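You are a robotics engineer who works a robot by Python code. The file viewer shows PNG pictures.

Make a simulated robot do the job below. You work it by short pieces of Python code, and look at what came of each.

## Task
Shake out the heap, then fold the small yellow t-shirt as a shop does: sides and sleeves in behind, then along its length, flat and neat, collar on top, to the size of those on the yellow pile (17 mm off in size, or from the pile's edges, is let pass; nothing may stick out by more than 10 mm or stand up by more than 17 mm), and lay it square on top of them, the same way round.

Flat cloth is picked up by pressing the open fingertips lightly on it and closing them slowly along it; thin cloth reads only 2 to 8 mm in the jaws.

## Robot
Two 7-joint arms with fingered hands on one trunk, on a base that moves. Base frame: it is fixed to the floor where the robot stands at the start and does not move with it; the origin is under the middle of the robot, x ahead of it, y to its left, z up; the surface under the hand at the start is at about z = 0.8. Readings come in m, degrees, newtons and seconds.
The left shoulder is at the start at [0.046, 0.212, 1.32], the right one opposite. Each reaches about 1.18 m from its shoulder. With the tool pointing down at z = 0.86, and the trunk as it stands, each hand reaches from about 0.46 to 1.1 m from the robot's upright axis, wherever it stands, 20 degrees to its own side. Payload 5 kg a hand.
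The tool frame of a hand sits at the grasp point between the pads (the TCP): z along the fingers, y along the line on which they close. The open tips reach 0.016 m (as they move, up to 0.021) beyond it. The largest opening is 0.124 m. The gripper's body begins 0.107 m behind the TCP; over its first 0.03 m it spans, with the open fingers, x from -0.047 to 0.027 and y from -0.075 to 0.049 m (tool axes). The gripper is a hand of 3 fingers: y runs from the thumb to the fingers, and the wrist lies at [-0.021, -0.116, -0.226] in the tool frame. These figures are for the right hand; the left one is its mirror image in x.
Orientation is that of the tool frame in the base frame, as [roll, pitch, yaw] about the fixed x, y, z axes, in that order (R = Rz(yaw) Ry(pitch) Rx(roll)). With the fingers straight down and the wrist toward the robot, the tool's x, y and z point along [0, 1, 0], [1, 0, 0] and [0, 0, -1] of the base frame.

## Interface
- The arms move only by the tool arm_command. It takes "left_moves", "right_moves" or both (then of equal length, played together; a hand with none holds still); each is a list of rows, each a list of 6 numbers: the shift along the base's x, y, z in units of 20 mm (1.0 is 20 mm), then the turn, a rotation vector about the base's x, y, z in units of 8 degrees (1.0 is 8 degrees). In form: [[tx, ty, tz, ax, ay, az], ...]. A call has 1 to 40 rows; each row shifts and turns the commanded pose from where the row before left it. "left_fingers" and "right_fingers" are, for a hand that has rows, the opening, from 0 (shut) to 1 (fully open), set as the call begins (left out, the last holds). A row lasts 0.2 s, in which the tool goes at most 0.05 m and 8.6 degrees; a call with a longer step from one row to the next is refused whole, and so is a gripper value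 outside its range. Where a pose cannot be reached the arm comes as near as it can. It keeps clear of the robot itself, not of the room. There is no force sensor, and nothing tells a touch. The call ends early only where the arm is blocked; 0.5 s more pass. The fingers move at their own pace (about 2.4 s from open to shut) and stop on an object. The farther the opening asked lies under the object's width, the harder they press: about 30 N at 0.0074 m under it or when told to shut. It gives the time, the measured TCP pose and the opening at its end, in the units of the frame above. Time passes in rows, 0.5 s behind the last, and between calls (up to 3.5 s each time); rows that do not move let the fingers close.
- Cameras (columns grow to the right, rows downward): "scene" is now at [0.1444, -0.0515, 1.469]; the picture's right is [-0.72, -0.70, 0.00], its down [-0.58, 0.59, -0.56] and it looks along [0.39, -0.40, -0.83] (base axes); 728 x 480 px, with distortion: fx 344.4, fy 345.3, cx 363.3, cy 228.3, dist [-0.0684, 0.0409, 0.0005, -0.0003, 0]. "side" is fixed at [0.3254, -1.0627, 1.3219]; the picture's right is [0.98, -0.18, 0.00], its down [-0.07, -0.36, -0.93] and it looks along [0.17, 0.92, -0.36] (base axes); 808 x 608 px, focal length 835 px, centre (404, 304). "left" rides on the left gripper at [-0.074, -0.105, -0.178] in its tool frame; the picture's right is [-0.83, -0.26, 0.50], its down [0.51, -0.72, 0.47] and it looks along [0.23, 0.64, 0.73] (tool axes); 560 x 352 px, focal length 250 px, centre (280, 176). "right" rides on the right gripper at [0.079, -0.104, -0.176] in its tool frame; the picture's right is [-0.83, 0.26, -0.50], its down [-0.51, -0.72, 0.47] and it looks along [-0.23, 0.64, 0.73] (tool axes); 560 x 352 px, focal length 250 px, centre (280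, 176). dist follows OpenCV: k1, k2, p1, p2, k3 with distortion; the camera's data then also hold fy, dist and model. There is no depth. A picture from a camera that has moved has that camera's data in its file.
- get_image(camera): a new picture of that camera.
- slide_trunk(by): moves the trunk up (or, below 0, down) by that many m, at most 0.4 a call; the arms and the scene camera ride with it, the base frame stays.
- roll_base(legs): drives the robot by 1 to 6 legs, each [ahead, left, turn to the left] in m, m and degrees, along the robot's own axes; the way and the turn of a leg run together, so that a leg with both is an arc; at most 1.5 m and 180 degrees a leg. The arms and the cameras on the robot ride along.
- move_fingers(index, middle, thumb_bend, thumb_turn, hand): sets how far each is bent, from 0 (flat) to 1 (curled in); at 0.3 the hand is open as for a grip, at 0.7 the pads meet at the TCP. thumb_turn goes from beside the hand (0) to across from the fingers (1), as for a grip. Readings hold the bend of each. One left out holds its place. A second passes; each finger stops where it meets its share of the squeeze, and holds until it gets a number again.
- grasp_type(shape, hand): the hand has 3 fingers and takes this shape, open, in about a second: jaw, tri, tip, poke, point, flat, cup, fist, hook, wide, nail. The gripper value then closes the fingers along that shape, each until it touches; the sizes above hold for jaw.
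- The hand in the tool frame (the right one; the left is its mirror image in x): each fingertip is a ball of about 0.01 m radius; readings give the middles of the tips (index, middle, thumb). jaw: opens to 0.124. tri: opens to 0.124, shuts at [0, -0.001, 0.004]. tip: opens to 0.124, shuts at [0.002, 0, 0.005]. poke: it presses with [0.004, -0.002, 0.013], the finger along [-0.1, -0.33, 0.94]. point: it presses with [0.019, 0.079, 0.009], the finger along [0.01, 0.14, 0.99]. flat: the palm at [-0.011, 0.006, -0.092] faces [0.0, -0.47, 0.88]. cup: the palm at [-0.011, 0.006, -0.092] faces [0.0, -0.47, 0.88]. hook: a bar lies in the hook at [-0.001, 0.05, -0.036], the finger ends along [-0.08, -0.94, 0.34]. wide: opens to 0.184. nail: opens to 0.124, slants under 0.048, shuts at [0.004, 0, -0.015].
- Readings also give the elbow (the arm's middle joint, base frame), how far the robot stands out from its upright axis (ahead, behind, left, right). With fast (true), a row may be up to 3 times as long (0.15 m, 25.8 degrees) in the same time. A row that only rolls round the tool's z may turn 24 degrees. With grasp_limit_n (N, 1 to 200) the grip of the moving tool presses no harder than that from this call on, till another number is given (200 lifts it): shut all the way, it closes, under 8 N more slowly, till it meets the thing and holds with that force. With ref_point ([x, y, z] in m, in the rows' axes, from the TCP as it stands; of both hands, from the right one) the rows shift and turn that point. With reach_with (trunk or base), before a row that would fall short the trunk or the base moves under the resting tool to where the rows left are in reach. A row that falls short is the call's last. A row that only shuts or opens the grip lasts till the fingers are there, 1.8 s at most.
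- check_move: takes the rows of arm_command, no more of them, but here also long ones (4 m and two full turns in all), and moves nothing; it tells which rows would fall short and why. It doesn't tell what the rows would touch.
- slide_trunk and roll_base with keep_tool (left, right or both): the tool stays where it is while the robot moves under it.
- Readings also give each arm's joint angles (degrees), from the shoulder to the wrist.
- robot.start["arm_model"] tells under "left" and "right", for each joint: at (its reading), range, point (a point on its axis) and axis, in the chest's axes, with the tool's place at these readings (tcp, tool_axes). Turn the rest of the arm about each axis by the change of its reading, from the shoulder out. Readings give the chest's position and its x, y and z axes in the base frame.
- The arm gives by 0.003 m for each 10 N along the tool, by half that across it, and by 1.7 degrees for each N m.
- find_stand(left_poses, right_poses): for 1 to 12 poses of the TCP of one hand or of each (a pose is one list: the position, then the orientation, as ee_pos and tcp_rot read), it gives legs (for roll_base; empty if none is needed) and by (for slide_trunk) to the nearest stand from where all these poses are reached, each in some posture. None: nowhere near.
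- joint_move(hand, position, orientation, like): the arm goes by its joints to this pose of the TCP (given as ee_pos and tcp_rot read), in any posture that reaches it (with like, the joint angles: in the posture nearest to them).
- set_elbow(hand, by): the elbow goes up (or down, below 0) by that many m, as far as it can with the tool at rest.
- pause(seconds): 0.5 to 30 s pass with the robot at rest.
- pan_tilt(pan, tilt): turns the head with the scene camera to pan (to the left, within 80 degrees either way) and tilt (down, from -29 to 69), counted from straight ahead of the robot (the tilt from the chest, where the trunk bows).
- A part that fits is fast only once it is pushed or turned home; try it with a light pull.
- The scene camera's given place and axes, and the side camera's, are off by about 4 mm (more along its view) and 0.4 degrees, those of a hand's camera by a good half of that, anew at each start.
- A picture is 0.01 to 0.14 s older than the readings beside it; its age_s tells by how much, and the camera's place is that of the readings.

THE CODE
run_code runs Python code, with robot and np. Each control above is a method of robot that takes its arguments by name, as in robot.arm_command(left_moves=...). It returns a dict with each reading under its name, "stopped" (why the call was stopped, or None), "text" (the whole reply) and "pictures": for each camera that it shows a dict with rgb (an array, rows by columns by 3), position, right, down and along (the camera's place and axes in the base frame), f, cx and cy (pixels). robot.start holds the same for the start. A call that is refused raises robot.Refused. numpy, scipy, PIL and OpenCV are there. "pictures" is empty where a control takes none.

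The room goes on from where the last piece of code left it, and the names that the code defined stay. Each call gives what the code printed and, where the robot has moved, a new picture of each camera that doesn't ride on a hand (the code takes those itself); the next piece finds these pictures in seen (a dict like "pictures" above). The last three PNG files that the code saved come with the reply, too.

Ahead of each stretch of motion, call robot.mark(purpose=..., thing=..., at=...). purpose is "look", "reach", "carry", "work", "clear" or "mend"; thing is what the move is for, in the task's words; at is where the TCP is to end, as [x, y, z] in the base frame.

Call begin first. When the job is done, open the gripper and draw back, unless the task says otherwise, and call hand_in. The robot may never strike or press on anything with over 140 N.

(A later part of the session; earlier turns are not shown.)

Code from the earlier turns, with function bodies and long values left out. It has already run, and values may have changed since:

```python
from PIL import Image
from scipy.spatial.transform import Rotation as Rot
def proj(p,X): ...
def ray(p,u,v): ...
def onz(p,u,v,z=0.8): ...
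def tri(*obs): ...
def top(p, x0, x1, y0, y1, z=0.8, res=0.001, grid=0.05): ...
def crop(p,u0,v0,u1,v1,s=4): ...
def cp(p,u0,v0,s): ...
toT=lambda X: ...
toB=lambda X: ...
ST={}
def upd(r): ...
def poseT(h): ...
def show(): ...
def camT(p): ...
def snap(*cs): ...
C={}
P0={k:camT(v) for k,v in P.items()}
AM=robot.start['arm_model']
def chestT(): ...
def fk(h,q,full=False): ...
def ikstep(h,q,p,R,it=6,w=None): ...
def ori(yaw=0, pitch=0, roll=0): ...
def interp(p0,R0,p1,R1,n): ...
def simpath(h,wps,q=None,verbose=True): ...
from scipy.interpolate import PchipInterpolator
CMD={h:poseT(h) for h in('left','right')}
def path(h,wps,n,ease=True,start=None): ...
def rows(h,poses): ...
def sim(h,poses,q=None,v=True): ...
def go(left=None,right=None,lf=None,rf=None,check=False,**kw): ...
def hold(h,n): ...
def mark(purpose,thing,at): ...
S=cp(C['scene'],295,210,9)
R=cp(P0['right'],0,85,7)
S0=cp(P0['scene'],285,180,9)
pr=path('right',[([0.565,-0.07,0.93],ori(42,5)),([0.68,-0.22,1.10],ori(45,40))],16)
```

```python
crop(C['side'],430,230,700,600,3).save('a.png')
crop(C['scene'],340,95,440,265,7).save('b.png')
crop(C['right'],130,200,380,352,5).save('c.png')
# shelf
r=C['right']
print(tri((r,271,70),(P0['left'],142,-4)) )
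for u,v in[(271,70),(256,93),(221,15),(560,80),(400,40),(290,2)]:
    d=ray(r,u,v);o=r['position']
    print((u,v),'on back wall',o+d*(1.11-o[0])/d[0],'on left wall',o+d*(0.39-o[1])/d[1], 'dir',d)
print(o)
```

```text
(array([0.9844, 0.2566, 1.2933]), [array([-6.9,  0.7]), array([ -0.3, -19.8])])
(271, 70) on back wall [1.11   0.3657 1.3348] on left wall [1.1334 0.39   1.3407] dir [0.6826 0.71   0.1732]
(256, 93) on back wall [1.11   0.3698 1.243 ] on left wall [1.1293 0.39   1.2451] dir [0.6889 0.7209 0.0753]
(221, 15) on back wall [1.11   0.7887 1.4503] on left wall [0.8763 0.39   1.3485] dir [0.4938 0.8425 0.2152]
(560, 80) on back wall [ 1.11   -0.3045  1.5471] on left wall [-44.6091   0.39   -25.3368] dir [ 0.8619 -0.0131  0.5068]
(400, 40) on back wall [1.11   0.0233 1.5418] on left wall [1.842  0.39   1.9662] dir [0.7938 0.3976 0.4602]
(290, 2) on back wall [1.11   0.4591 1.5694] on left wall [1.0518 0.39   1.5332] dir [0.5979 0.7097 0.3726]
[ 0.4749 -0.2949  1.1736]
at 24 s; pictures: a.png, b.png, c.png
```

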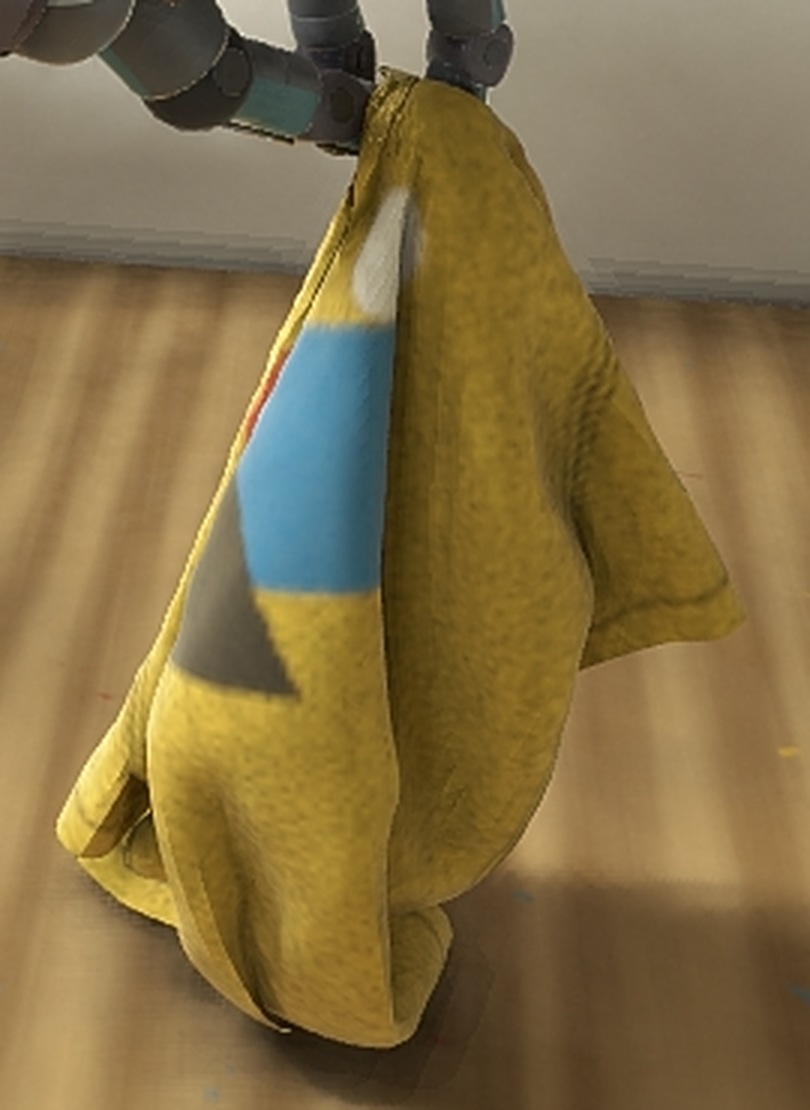

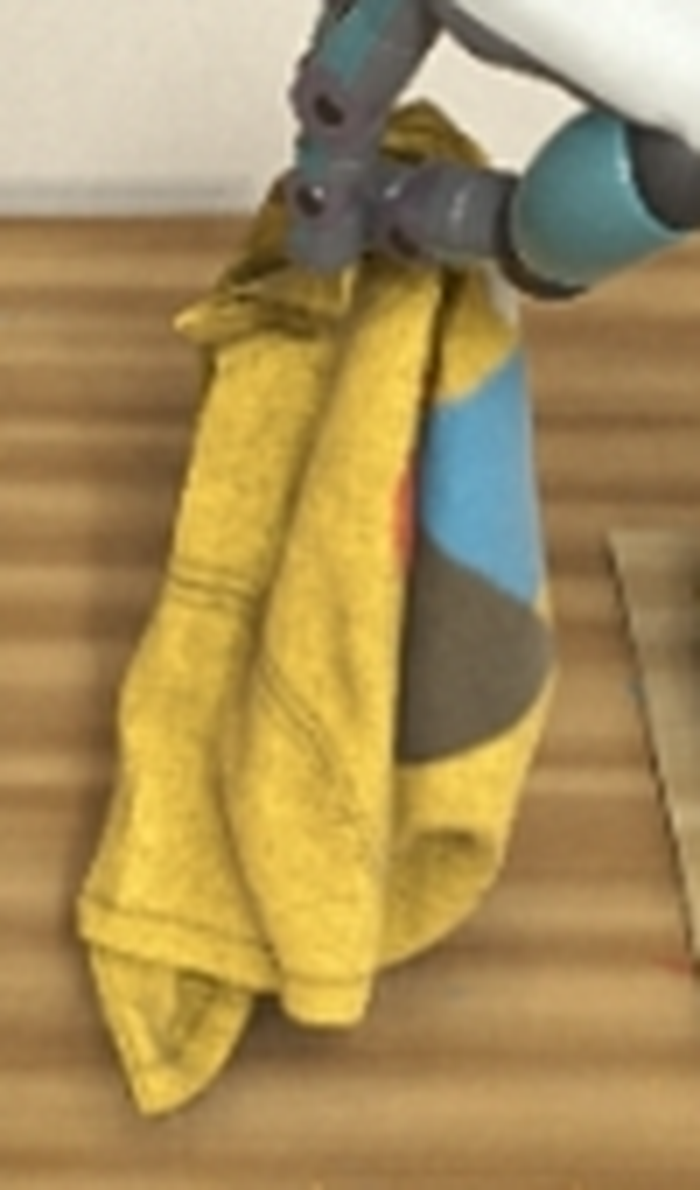

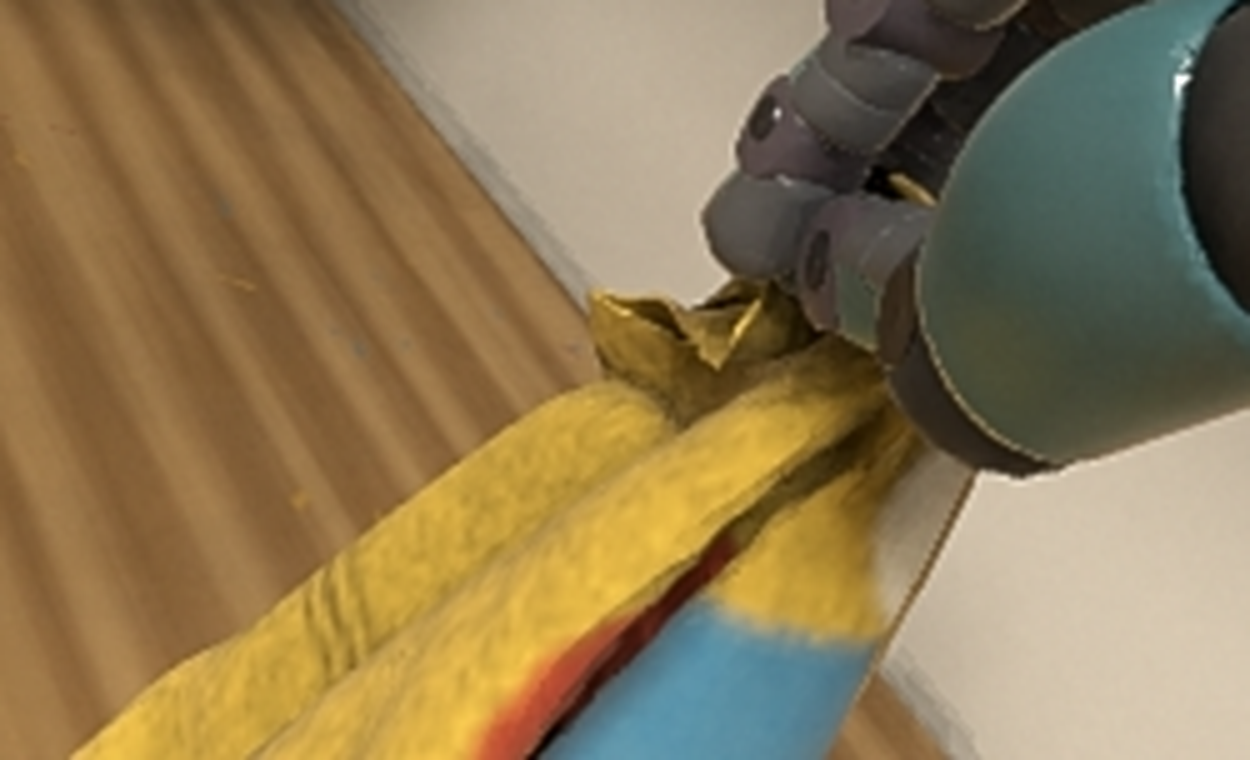

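```python
S=cp(C['scene'],340,95,7); D=cp(C['side'],430,230,3); R=cp(C['right'],130,200,5)
print('seam top',*tri(S(170,578),R(312,595)))
print('seam inner',*tri(S(255,610),R(350,670)))
print('cuff top',*tri(S(80,912),D(58,825)))
print('collar tip',*tri(S(175,322),R(592,295)))
print('neck',*tri(S(205,365),R(605,385)))
print('bottom',*tri(S(150,1112),D(80,860)))
print('tri corner',*tri(S(430,540),D(238,470)))
def family(h,p,R,q0=None,n=40,step=3):
    q=np.array(ST[h+'_joint angles'] if q0 is None else q0,float); pp,RR=fk(h,q)
    for a,b in interp(pp,RR,np.array(p),R,25): q,e=ikstep(h,q,a,b,3)
    out=[]; rg=np.array(AM[h]['range'])
    for sg in(1,-1):
        qq=q.copy(); prev=None
        for i in range(n):
            pos,Ro,pts,axs=fk(h,qq,True)
            J=np.vstack([np.cross(axs,pos-pts).T,axs.T]); nv=np.linalg.svd(J)[2][-1]
            nv=nv*(sg*np.sign(nv[2]) if prev is None else np.sign(nv@prev)); prev=nv
            qq=qq+step*nv
            if (qq<rg[:,0]).any() or (qq>rg[:,1]).any(): break
            qq,e=ikstep(h,qq,np.array(p),R,2)
            out.append((sg*(i+1),qq.copy(),fk(h,qq,True)[2][3],e))
    out.append((0,q,fk(h,q,True)[2][3],e)); out.sort(key=lambda x:x[0]); return out
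Rl=ori(0,0,-65); print(Rl[:,1],Rl[:,2])
F=family('left',[0.60,-0.06,1.02],Rl)
for i,q,e,er in F[::4]: print(i,q.round(0),e.round(3),round(er,4))
```

```text
seam top [ 0.6849 -0.172   0.9602] [array([0.2, 1.9]), array([ 3.1, -3.1])]
seam inner [ 0.6685 -0.1968  0.9692] [array([-0. , -0.4]), array([-0.7,  0.6])]
cuff top [ 0.6164 -0.1582  0.8406] [array([ 7. , 13.4]), array([ 24.9, -22.9])]
collar tip [ 0.7134 -0.1725  1.0374] [array([-0.2,  0.7]), array([ 1.2, -0.6])]
neck [ 0.723  -0.1822  1.017 ] [array([ 0.1, -0.4]), array([-0.7,  0.3])]
bottom [ 0.6003 -0.1651  0.8018] [array([0.1, 0.2]), array([ 0.4, -0.3])]
tri corner [ 0.6534 -0.2473  1.0025] [array([1. , 2.9]), array([ 5.1, -5.1])]
[1. 0. 0.] [ 0.     -0.9063 -0.4226]
-40 [ 48.  63. -49. 120.  70. -18.  66.] [0.164 0.458 1.125] 0.0
-36 [ 42.  61. -41. 120.  72. -22.  62.] [0.152 0.447 1.097] 0.0
-32 [ 37.  57. -33. 120.  73. -27.  58.] [0.141 0.431 1.065] 0.0
-28 [ 32.  52. -25. 120.  73. -33.  55.] [0.129 0.409 1.029] 0.0
-24 [ 29.  46. -19. 120.  72. -39.  51.] [0.118 0.379 0.991] 0.0
-20 [ 26.  40. -13. 120.  71. -46.  48.] [0.109 0.342 0.955] 0.0
-16 [ 25.  33.  -7. 120.  69. -53.  45.] [0.103 0.297 0.922] 0.0
-12 [ 24.  26.  -2. 120.  67. -60.  41.] [0.102 0.248 0.894] 0.0
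-8 [ 24.  18.   3. 120.  65. -67.  38.] [0.104 0.195 0.872] 0.0
-4 [ 25.  11.   7. 120.  62. -74.  34.] [0.111 0.139 0.858] 0.0
0 [ 26.   4.  12. 120.  59. -81.  30.] [0.121 0.083 0.852] 0.0
4 [ 28.  -3.  17. 120.  56. -88.  26.] [0.135 0.028 0.853] 0.0
8 [ 30.  -9.  22. 120.  52. -94.  22.] [ 0.152 -0.024  0.862] 0.0
12 [ 33. -16.  27. 120.  48. -99.  17.] [ 0.171 -0.072  0.877] 0.0
16 [  36.  -21.   32.  120.   43. -104.   12.] [ 0.192 -0.115  0.898] 0.0
at 24 s; pictures: none, as the robot has not moved
```

```python
pl=path('left',[([0.64,-0.05,1.02],ori(0,0,-65))],14)
go(left=pl,check=True)
mark('reach','t-shirt shoulder',[0.67,-0.18,0.97])
go(left=pl,lf=0.45)
snap()
Image.fromarray(C['left']['rgb']).resize((1400,880),Image.LANCZOS).save('l.png')
crop(C['scene'],300,95,440,265,6).save('b.png')
```

```text
sim left err 0.000 elbow [0.156 0.091 0.861] maxY 0.280 minZ 0.861 q [ 30.   5.  12. 114.  60. -81.  29.] q6min -112
  max step 0.022 m 6.0 deg
every row is in reach
left fingertips at the last pose, as now bent (base frame): [[0.65, -0.295, 1.026], [0.653, -0.286, 1.003], [0.517, -0.241, 1.019]]
left meas-cmd mm [0.5 0.3 0.4] deg [0.1 0.1 0.3] tips [[-0.0079, 0.0373, 0.0045], [0.0147, 0.0383, 0.0055], [-0.0001, -0.0388, 0.0027]] bend [0.52, 0.52, 0.52, 1.0]
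t 27.1 stopped None base [-0.0791, -0.1542, -19.8] chest [ 0.0068 -0.1703  1.3263]
left p [ 0.6405 -0.0497  1.0204] y [ 1.    0.01 -0.  ] z [ 0.   -0.91 -0.42] gap 0.0559 elbow [0.145 0.146 0.867] q [29.0, 12.1, 6.8, 114.4, 62.9, -73.8, 33.0]
right p [ 0.6801 -0.2211  1.1002] y [0.54 0.54 0.64] z [ 0.46  0.46 -0.76] gap 0.0 elbow [ 0.242 -0.684  1.016] q [49.2, 41.3, -31.0, 120.7, 51.4, -40.0, 5.4]
at 28 s; pictures: scene, side, l.png, b.png
```

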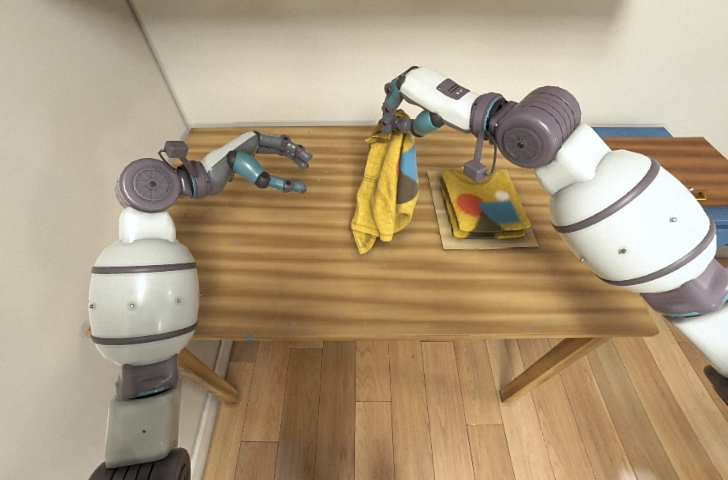

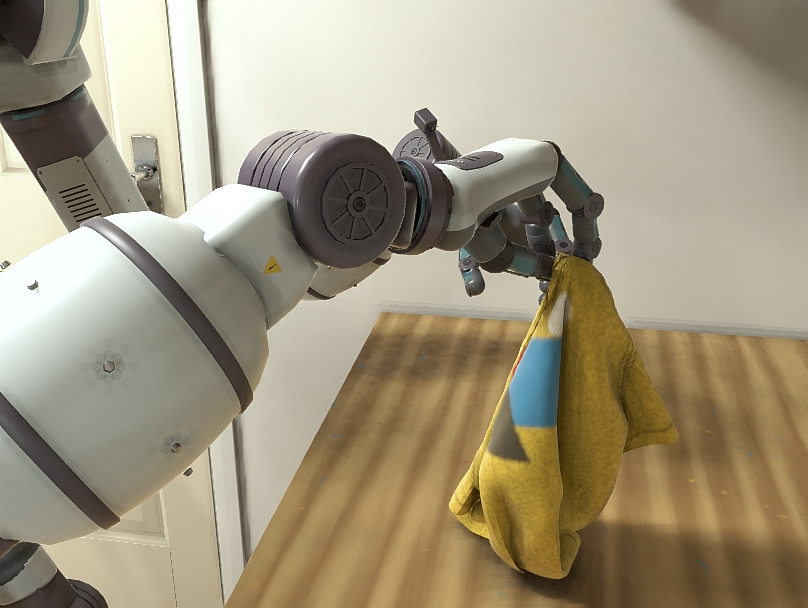

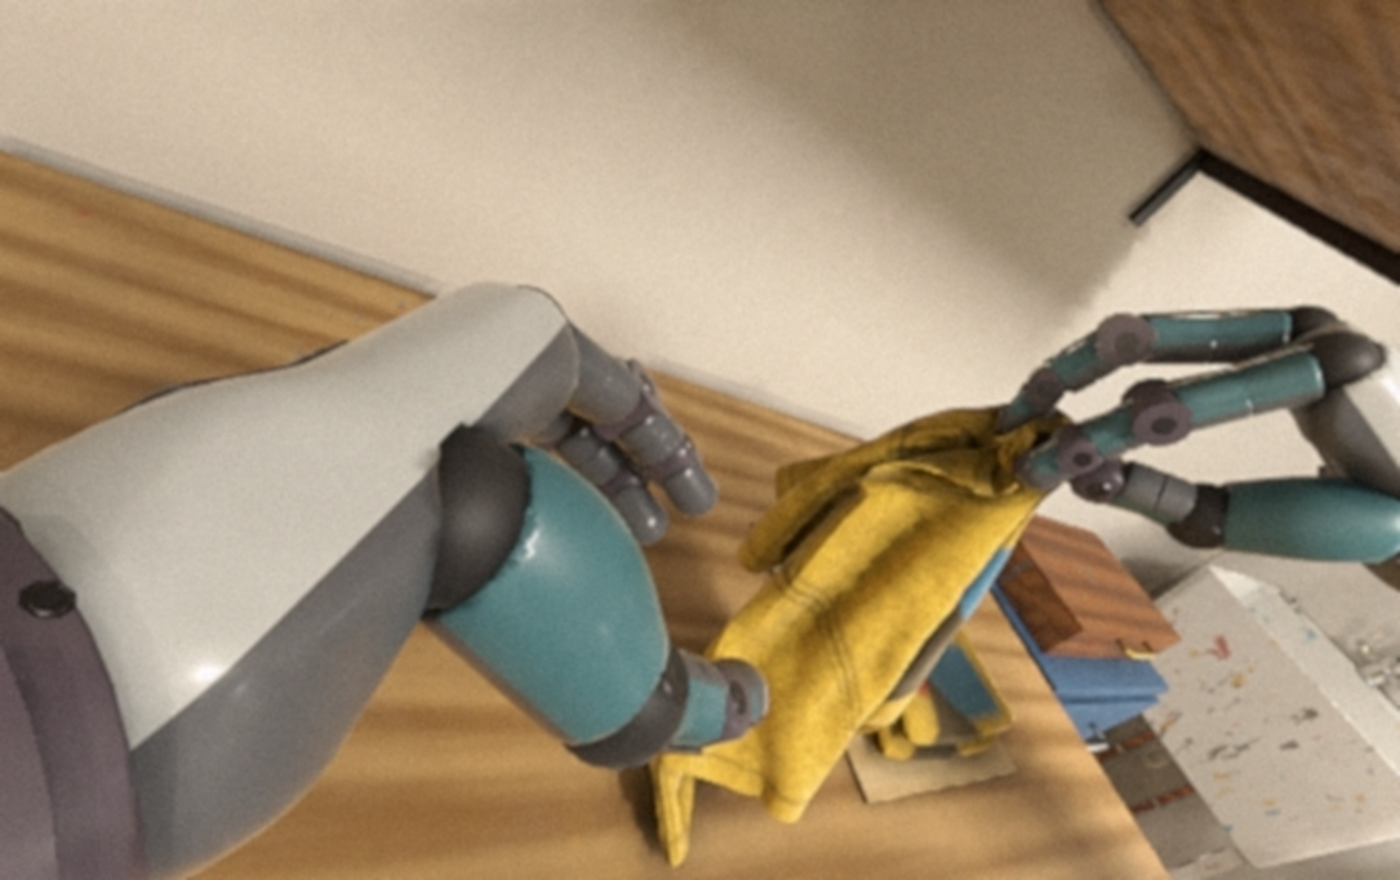

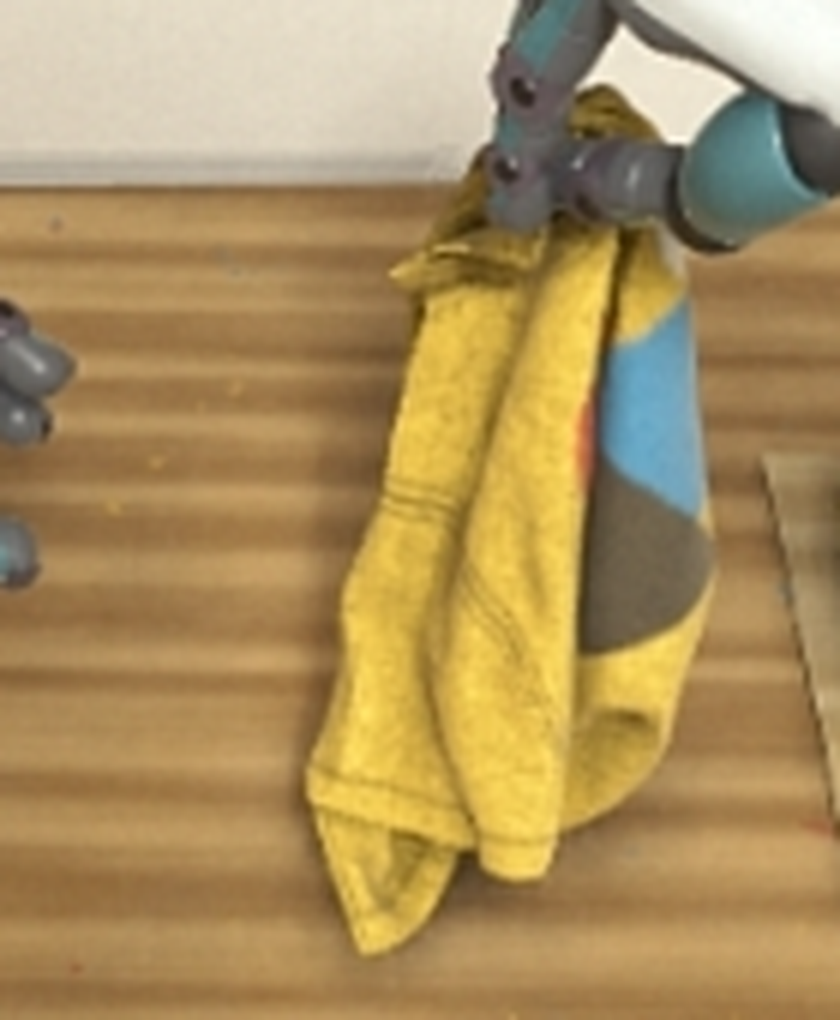

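```python
S=cp(C['scene'],300,95,6); L=cp(C['left'],0,0,2.5); R=cp(C['right'],130,200,5)
print('seam top',*tri(S(385,495),L(776,575)))
print('seam mid',*tri(S(460,520),L(820,605)))
print('seam low',*tri(S(505,630),L(845,675)))
print('cuff low',*tri(S(515,880),L(790,820)))
print('cuff top',*tri(S(308,785),L(655,760)))
print('bottom',*tri(S(368,952),L(678,865)))
print('collar tip',*tri(S(390,275),L(868,475)))
print('neck',*tri(S(425,305),L(862,490)))
print('bulge',*tri(S(345,595),L(718,640)))
crop(C['left'],250,150,430,352,6).save('a.png')
```

```text
seam top [ 0.7022 -0.1712  0.9494] [array([-0. , -0.1]), array([-0. ,  0.1])]
seam mid [ 0.6851 -0.1978  0.9513] [array([-0.2,  0.6]), array([ 0.3, -0.9])]
seam low [ 0.649  -0.2137  0.9346] [array([-0. , -0.1]), array([-0. ,  0.1])]
cuff low [ 0.6002 -0.2191  0.8496] [array([-0.2,  0.4]), array([ 0.3, -0.6])]
cuff top [ 0.6455 -0.1392  0.844 ] [array([-1. ,  1.8]), array([ 1.6, -3.2])]
bottom [ 0.5965 -0.1637  0.8064] [array([-0.4,  0.6]), array([ 0.6, -1.1])]
collar tip [ 0.713  -0.1728  1.0352] [array([-0. ,  1.8]), array([ 0.8, -2.6])]
neck [ 0.7163 -0.1848  1.0207] [array([-0.1,  1.5]), array([ 0.6, -2.1])]
bulge [ 0.6873 -0.155   0.9069] [array([-0.5,  1.6]), array([ 1. , -2.5])]
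at 28 s; pictures: a.png
```

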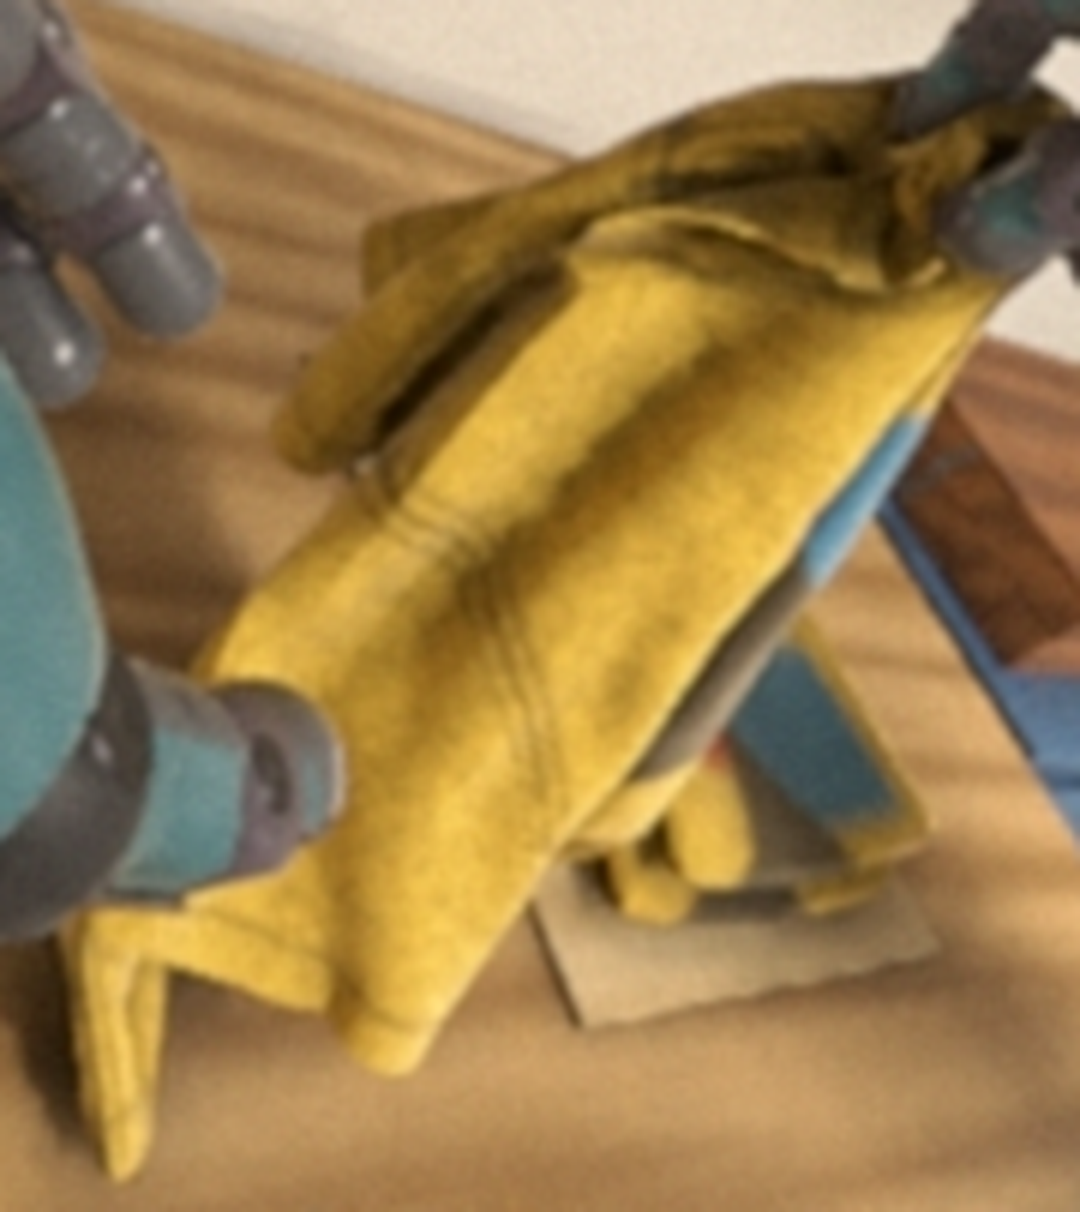

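```python
Rl=ori(-15,0,-70); tg=np.array([0.701,-0.188,0.953])
pl=path('left',[(tg-0.06*Rl[:,2],Rl),(tg,Rl)],10)
go(left=pl,check=True)
mark('reach','t-shirt shoulder',tg)
go(left=pl)
snap('left','scene')
crop(C['left'],220,130,430,352,5).save('a.png')
crop(C['scene'],300,95,440,265,6).save('b.png')
```

```text
sim left err 0.000 elbow [0.222 0.078 0.884] maxY 0.144 minZ 0.870 q [ 39.   5.  -3.  92.  70. -72.  17.] q6min -75
  max step 0.022 m 2.9 deg
every row is in reach
left fingertips at the last pose, as now bent (base frame): [[0.623, -0.441, 0.959], [0.628, -0.435, 0.937], [0.563, -0.394, 0.952]]
left meas-cmd mm [ 0.5  0.2 -0. ] deg [ 0.1 -0.3  0.1] tips [[-0.0079, 0.0373, 0.0045], [0.0147, 0.0383, 0.0055], [-0.0001, -0.0388, 0.0027]] bend [0.52, 0.52, 0.52, 1.0]
t 30.6 stopped None base [-0.0791, -0.1541, -19.8] chest [ 0.0071 -0.1696  1.3259]
left p [ 0.7015 -0.1878  0.953 ] y [ 0.97 -0.26  0.  ] z [-0.24 -0.91 -0.35] gap 0.0559 elbow [0.227 0.139 0.895] q [39.8, 12.7, -12.2, 91.6, 76.7, -63.2, 19.6]
right p [ 0.6799 -0.2202  1.0998] y [0.54 0.54 0.64] z [ 0.45  0.46 -0.77] gap 0.0 elbow [ 0.242 -0.684  1.015] q [49.3, 41.3, -31.0, 120.7, 51.4, -40.1, 5.4]
at 31 s; pictures: scene, side, a.png, b.png
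```

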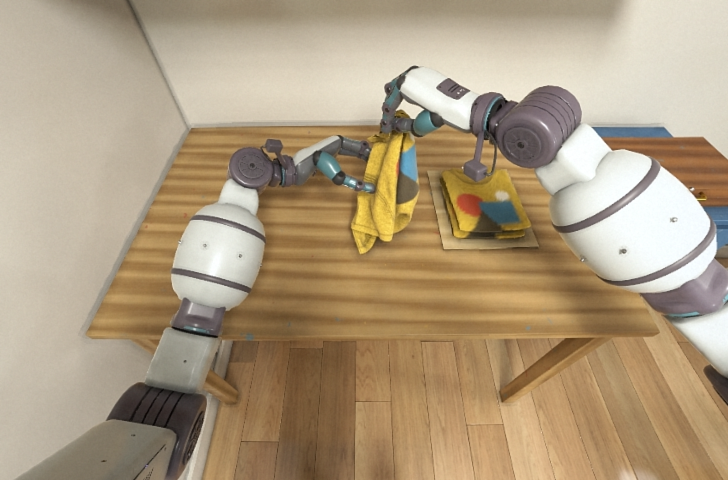

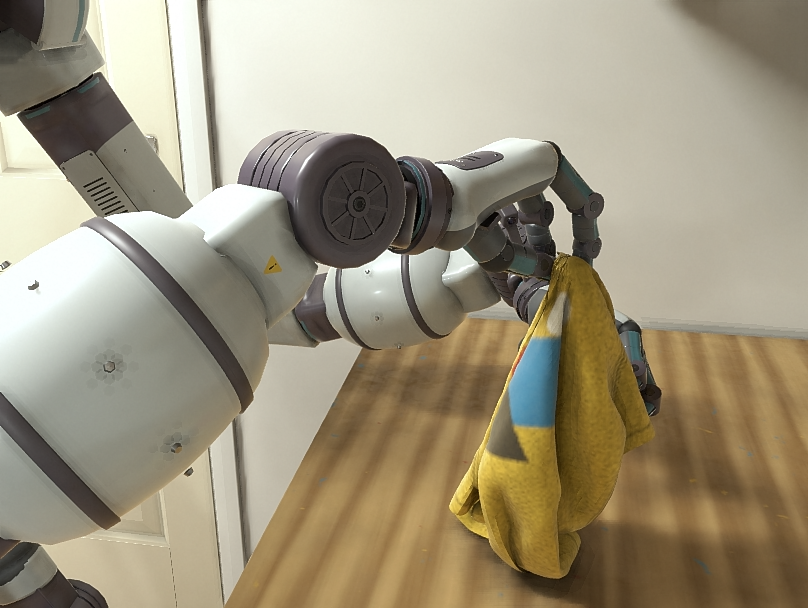

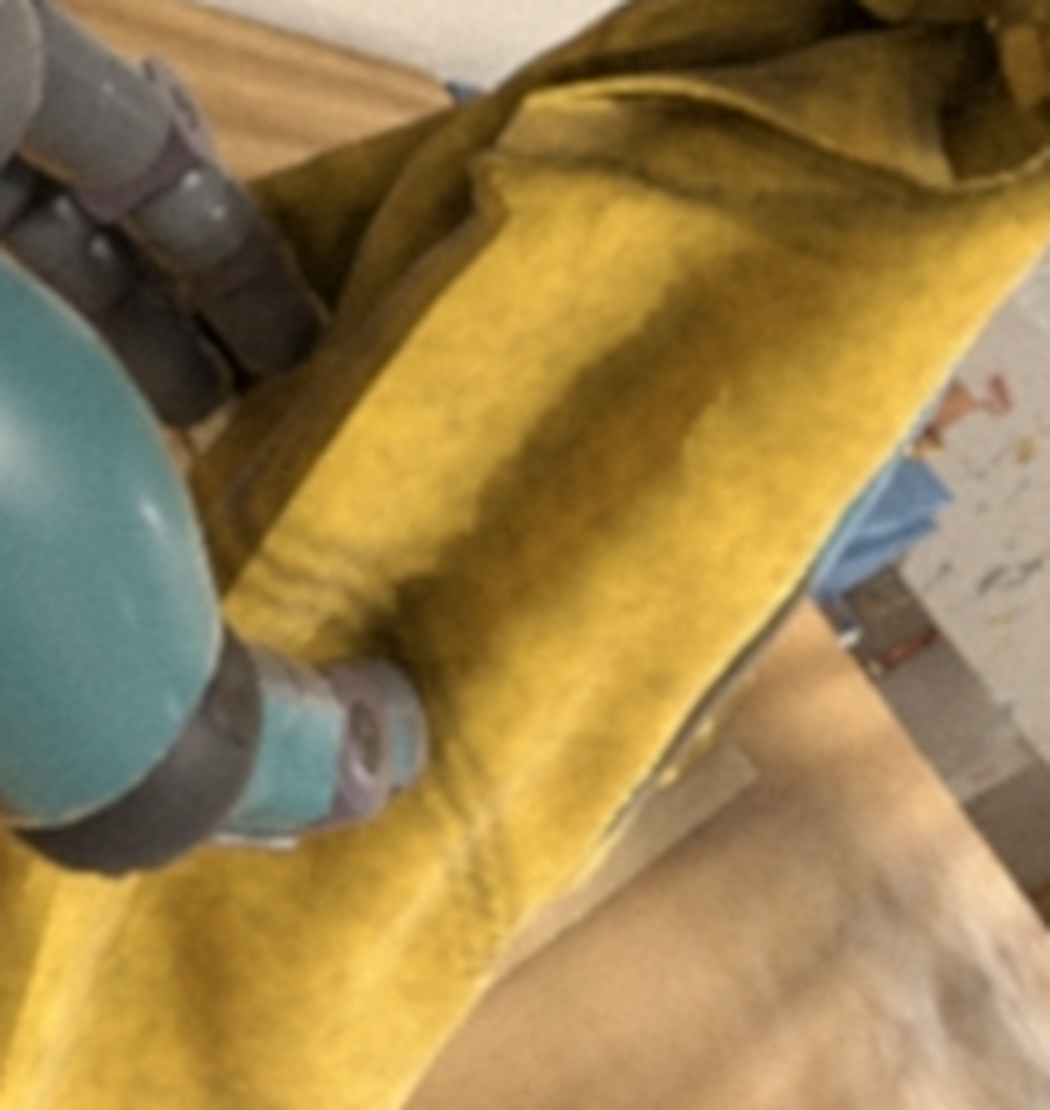

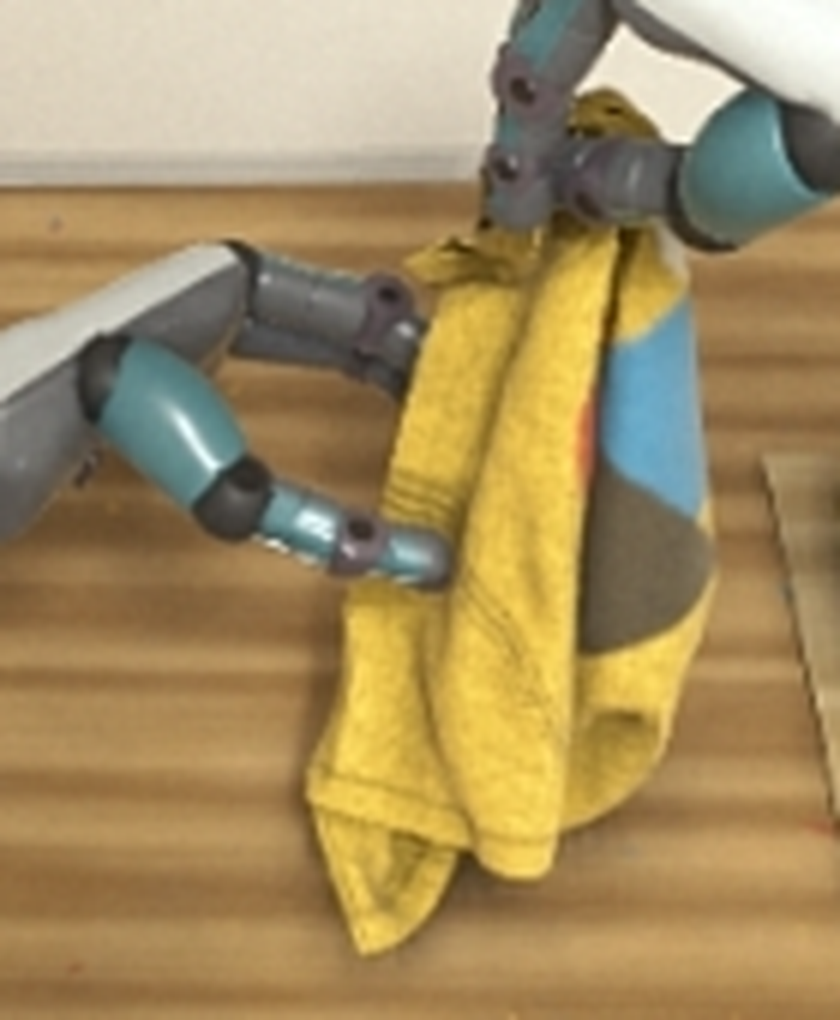

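```python
mark('mend','t-shirt shoulder',tg)
go(left=path('left',[(tg-0.04*Rl[:,2]-0.006*Rl[:,1],Rl)],4),lf=0.25)
snap('left','scene')
crop(C['left'],220,130,430,352,5).save('a.png')
crop(C['scene'],300,95,440,265,6).save('b.png')
```

```text
left meas-cmd mm [ 0.5  0.  -0.2] deg [ 0.1 -0.3  0.1] tips [[-0.0078, 0.023, 0.0047], [0.0151, 0.025, 0.0055], [-0.0003, -0.0264, 0.003]] bend [0.61, 0.6, 0.59, 1.0]
t 32.4 stopped None base [-0.0791, -0.1542, -19.8] chest [ 0.0071 -0.1699  1.3259]
left p [ 0.7055 -0.1501  0.9665] y [ 0.97 -0.26  0.  ] z [-0.24 -0.91 -0.35] gap 0.0328 elbow [0.23  0.162 0.902] q [40.4, 15.2, -10.1, 91.8, 79.4, -65.3, 19.4]
right p [ 0.6799 -0.2206  1.0997] y [0.54 0.54 0.64] z [ 0.45  0.46 -0.77] gap 0.0 elbow [ 0.242 -0.684  1.015] q [49.2, 41.3, -31.0, 120.7, 51.4, -40.1, 5.4]
at 33 s; pictures: scene, side, a.png, b.png
```

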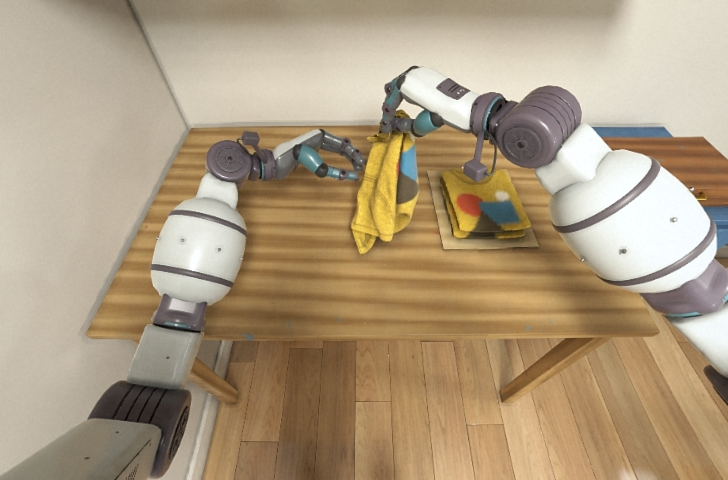

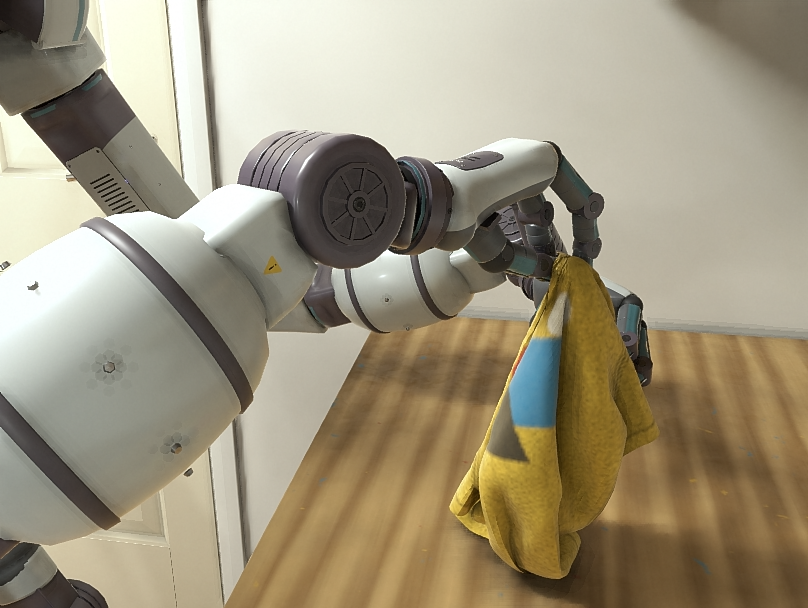

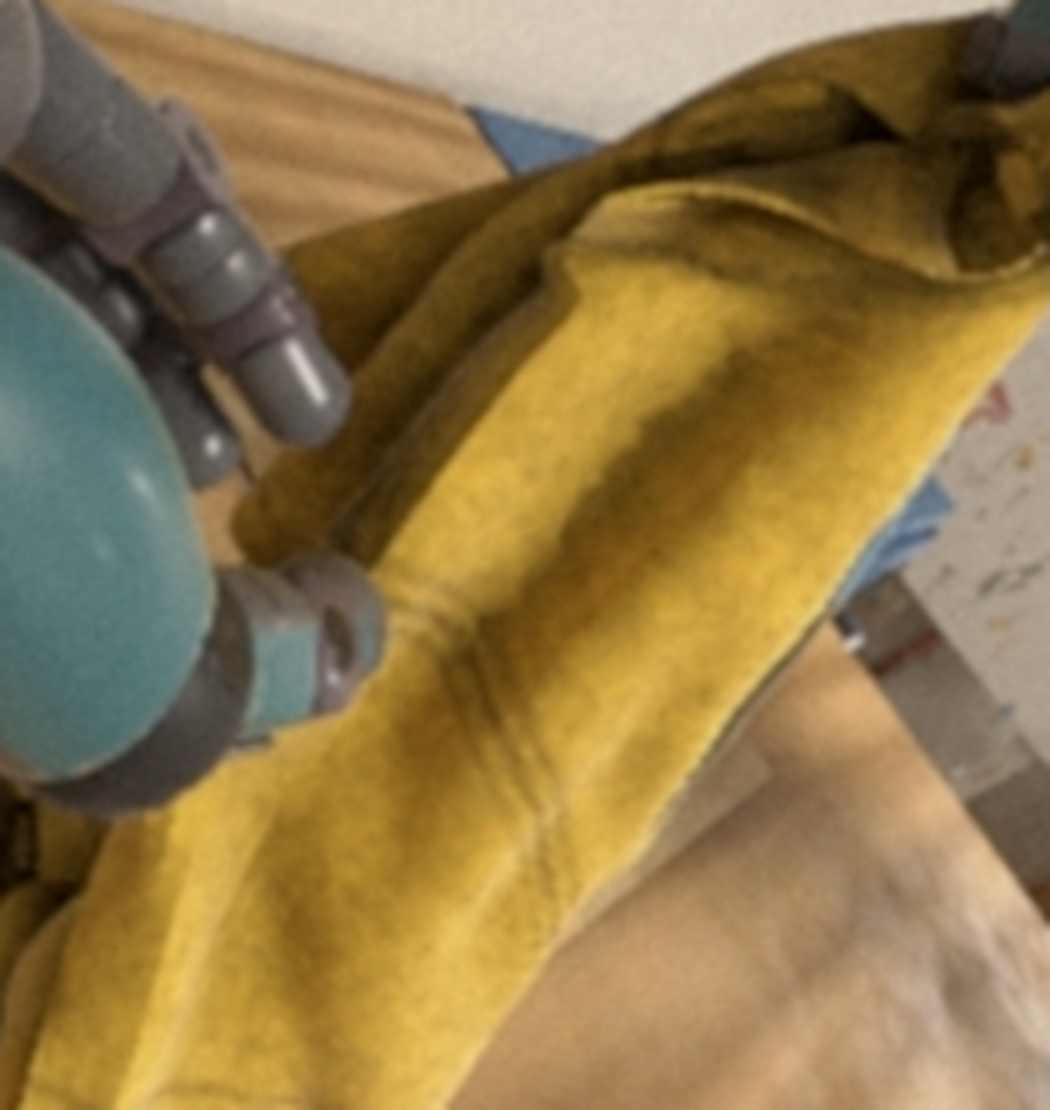

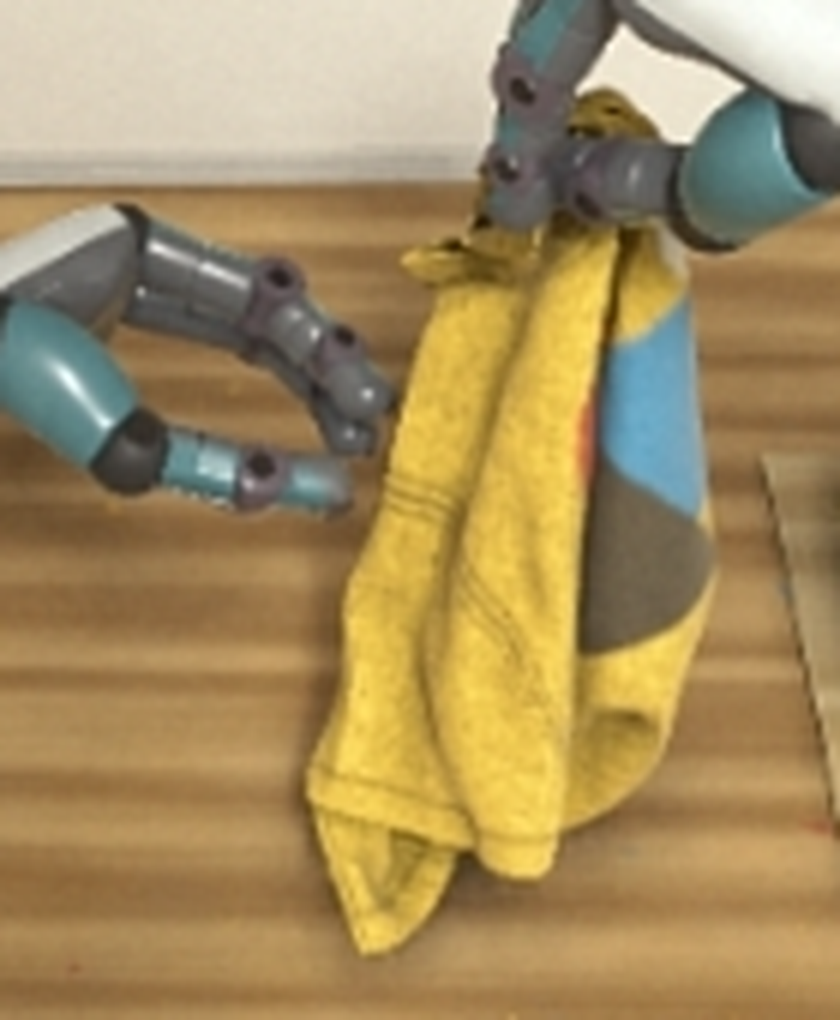

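```python
tg=np.array([0.694,-0.184,0.953])
mark('reach','t-shirt shoulder',tg)
go(left=path('left',[(tg,Rl)],4))
snap('left')
crop(C['left'],220,130,430,352,4).save('a.png')
go(left=hold('left',4),lf=0.0)
snap('left','scene')
crop(C['left'],220,130,430,352,4).save('c.png')
crop(C['scene'],300,95,440,265,6).save('b.png')
```

```text
left meas-cmd mm [0.3 0.9 0.2] deg [ 0.1 -0.3 -0. ] tips [[-0.0078, 0.0242, 0.0042], [0.0151, 0.025, 0.0055], [-0.0003, -0.0264, 0.003]] bend [0.61, 0.6, 0.59, 1.0]
t 33.9 stopped None base [-0.0791, -0.1542, -19.8] chest [ 0.007  -0.1701  1.3259]
left p [ 0.6943 -0.1831  0.9532] y [ 0.97 -0.26  0.  ] z [-0.24 -0.91 -0.35] gap 0.0322 elbow [0.221 0.145 0.893] q [39.0, 13.3, -12.0, 92.8, 77.1, -63.2, 19.9]
right p [ 0.6799 -0.2206  1.0999] y [0.54 0.54 0.64] z [ 0.45  0.46 -0.77] gap 0.0 elbow [ 0.242 -0.684  1.015] q [49.3, 41.3, -31.0, 120.7, 51.4, -40.1, 5.4]
left meas-cmd mm [ 0.1  0.5 -0. ] deg [ 0.1 -0.3 -0. ] tips [[-0.0095, 0.0078, 0.0064], [0.0155, 0.0039, 0.0056], [-0.0002, -0.0123, 0.0056]] bend [0.67, 0.71, 0.7, 1.0]
t 35.7 stopped None base [-0.0791, -0.1542, -19.8] chest [ 0.0071 -0.17    1.3259]
left p [ 0.6941 -0.1835  0.953 ] y [ 0.97 -0.26  0.  ] z [-0.24 -0.91 -0.35] gap 0.0 elbow [0.221 0.144 0.893] q [38.9, 13.3, -12.0, 92.9, 77.0, -63.2, 19.9]
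right p [ 0.6798 -0.2207  1.0998] y [0.54 0.54 0.64] z [ 0.45  0.46 -0.77] gap 0.0 elbow [ 0.242 -0.684  1.015] q [49.3, 41.3, -31.0, 120.7, 51.4, -40.1, 5.4]
at 37 s; pictures: scene, side, a.png, c.png, b.png
```

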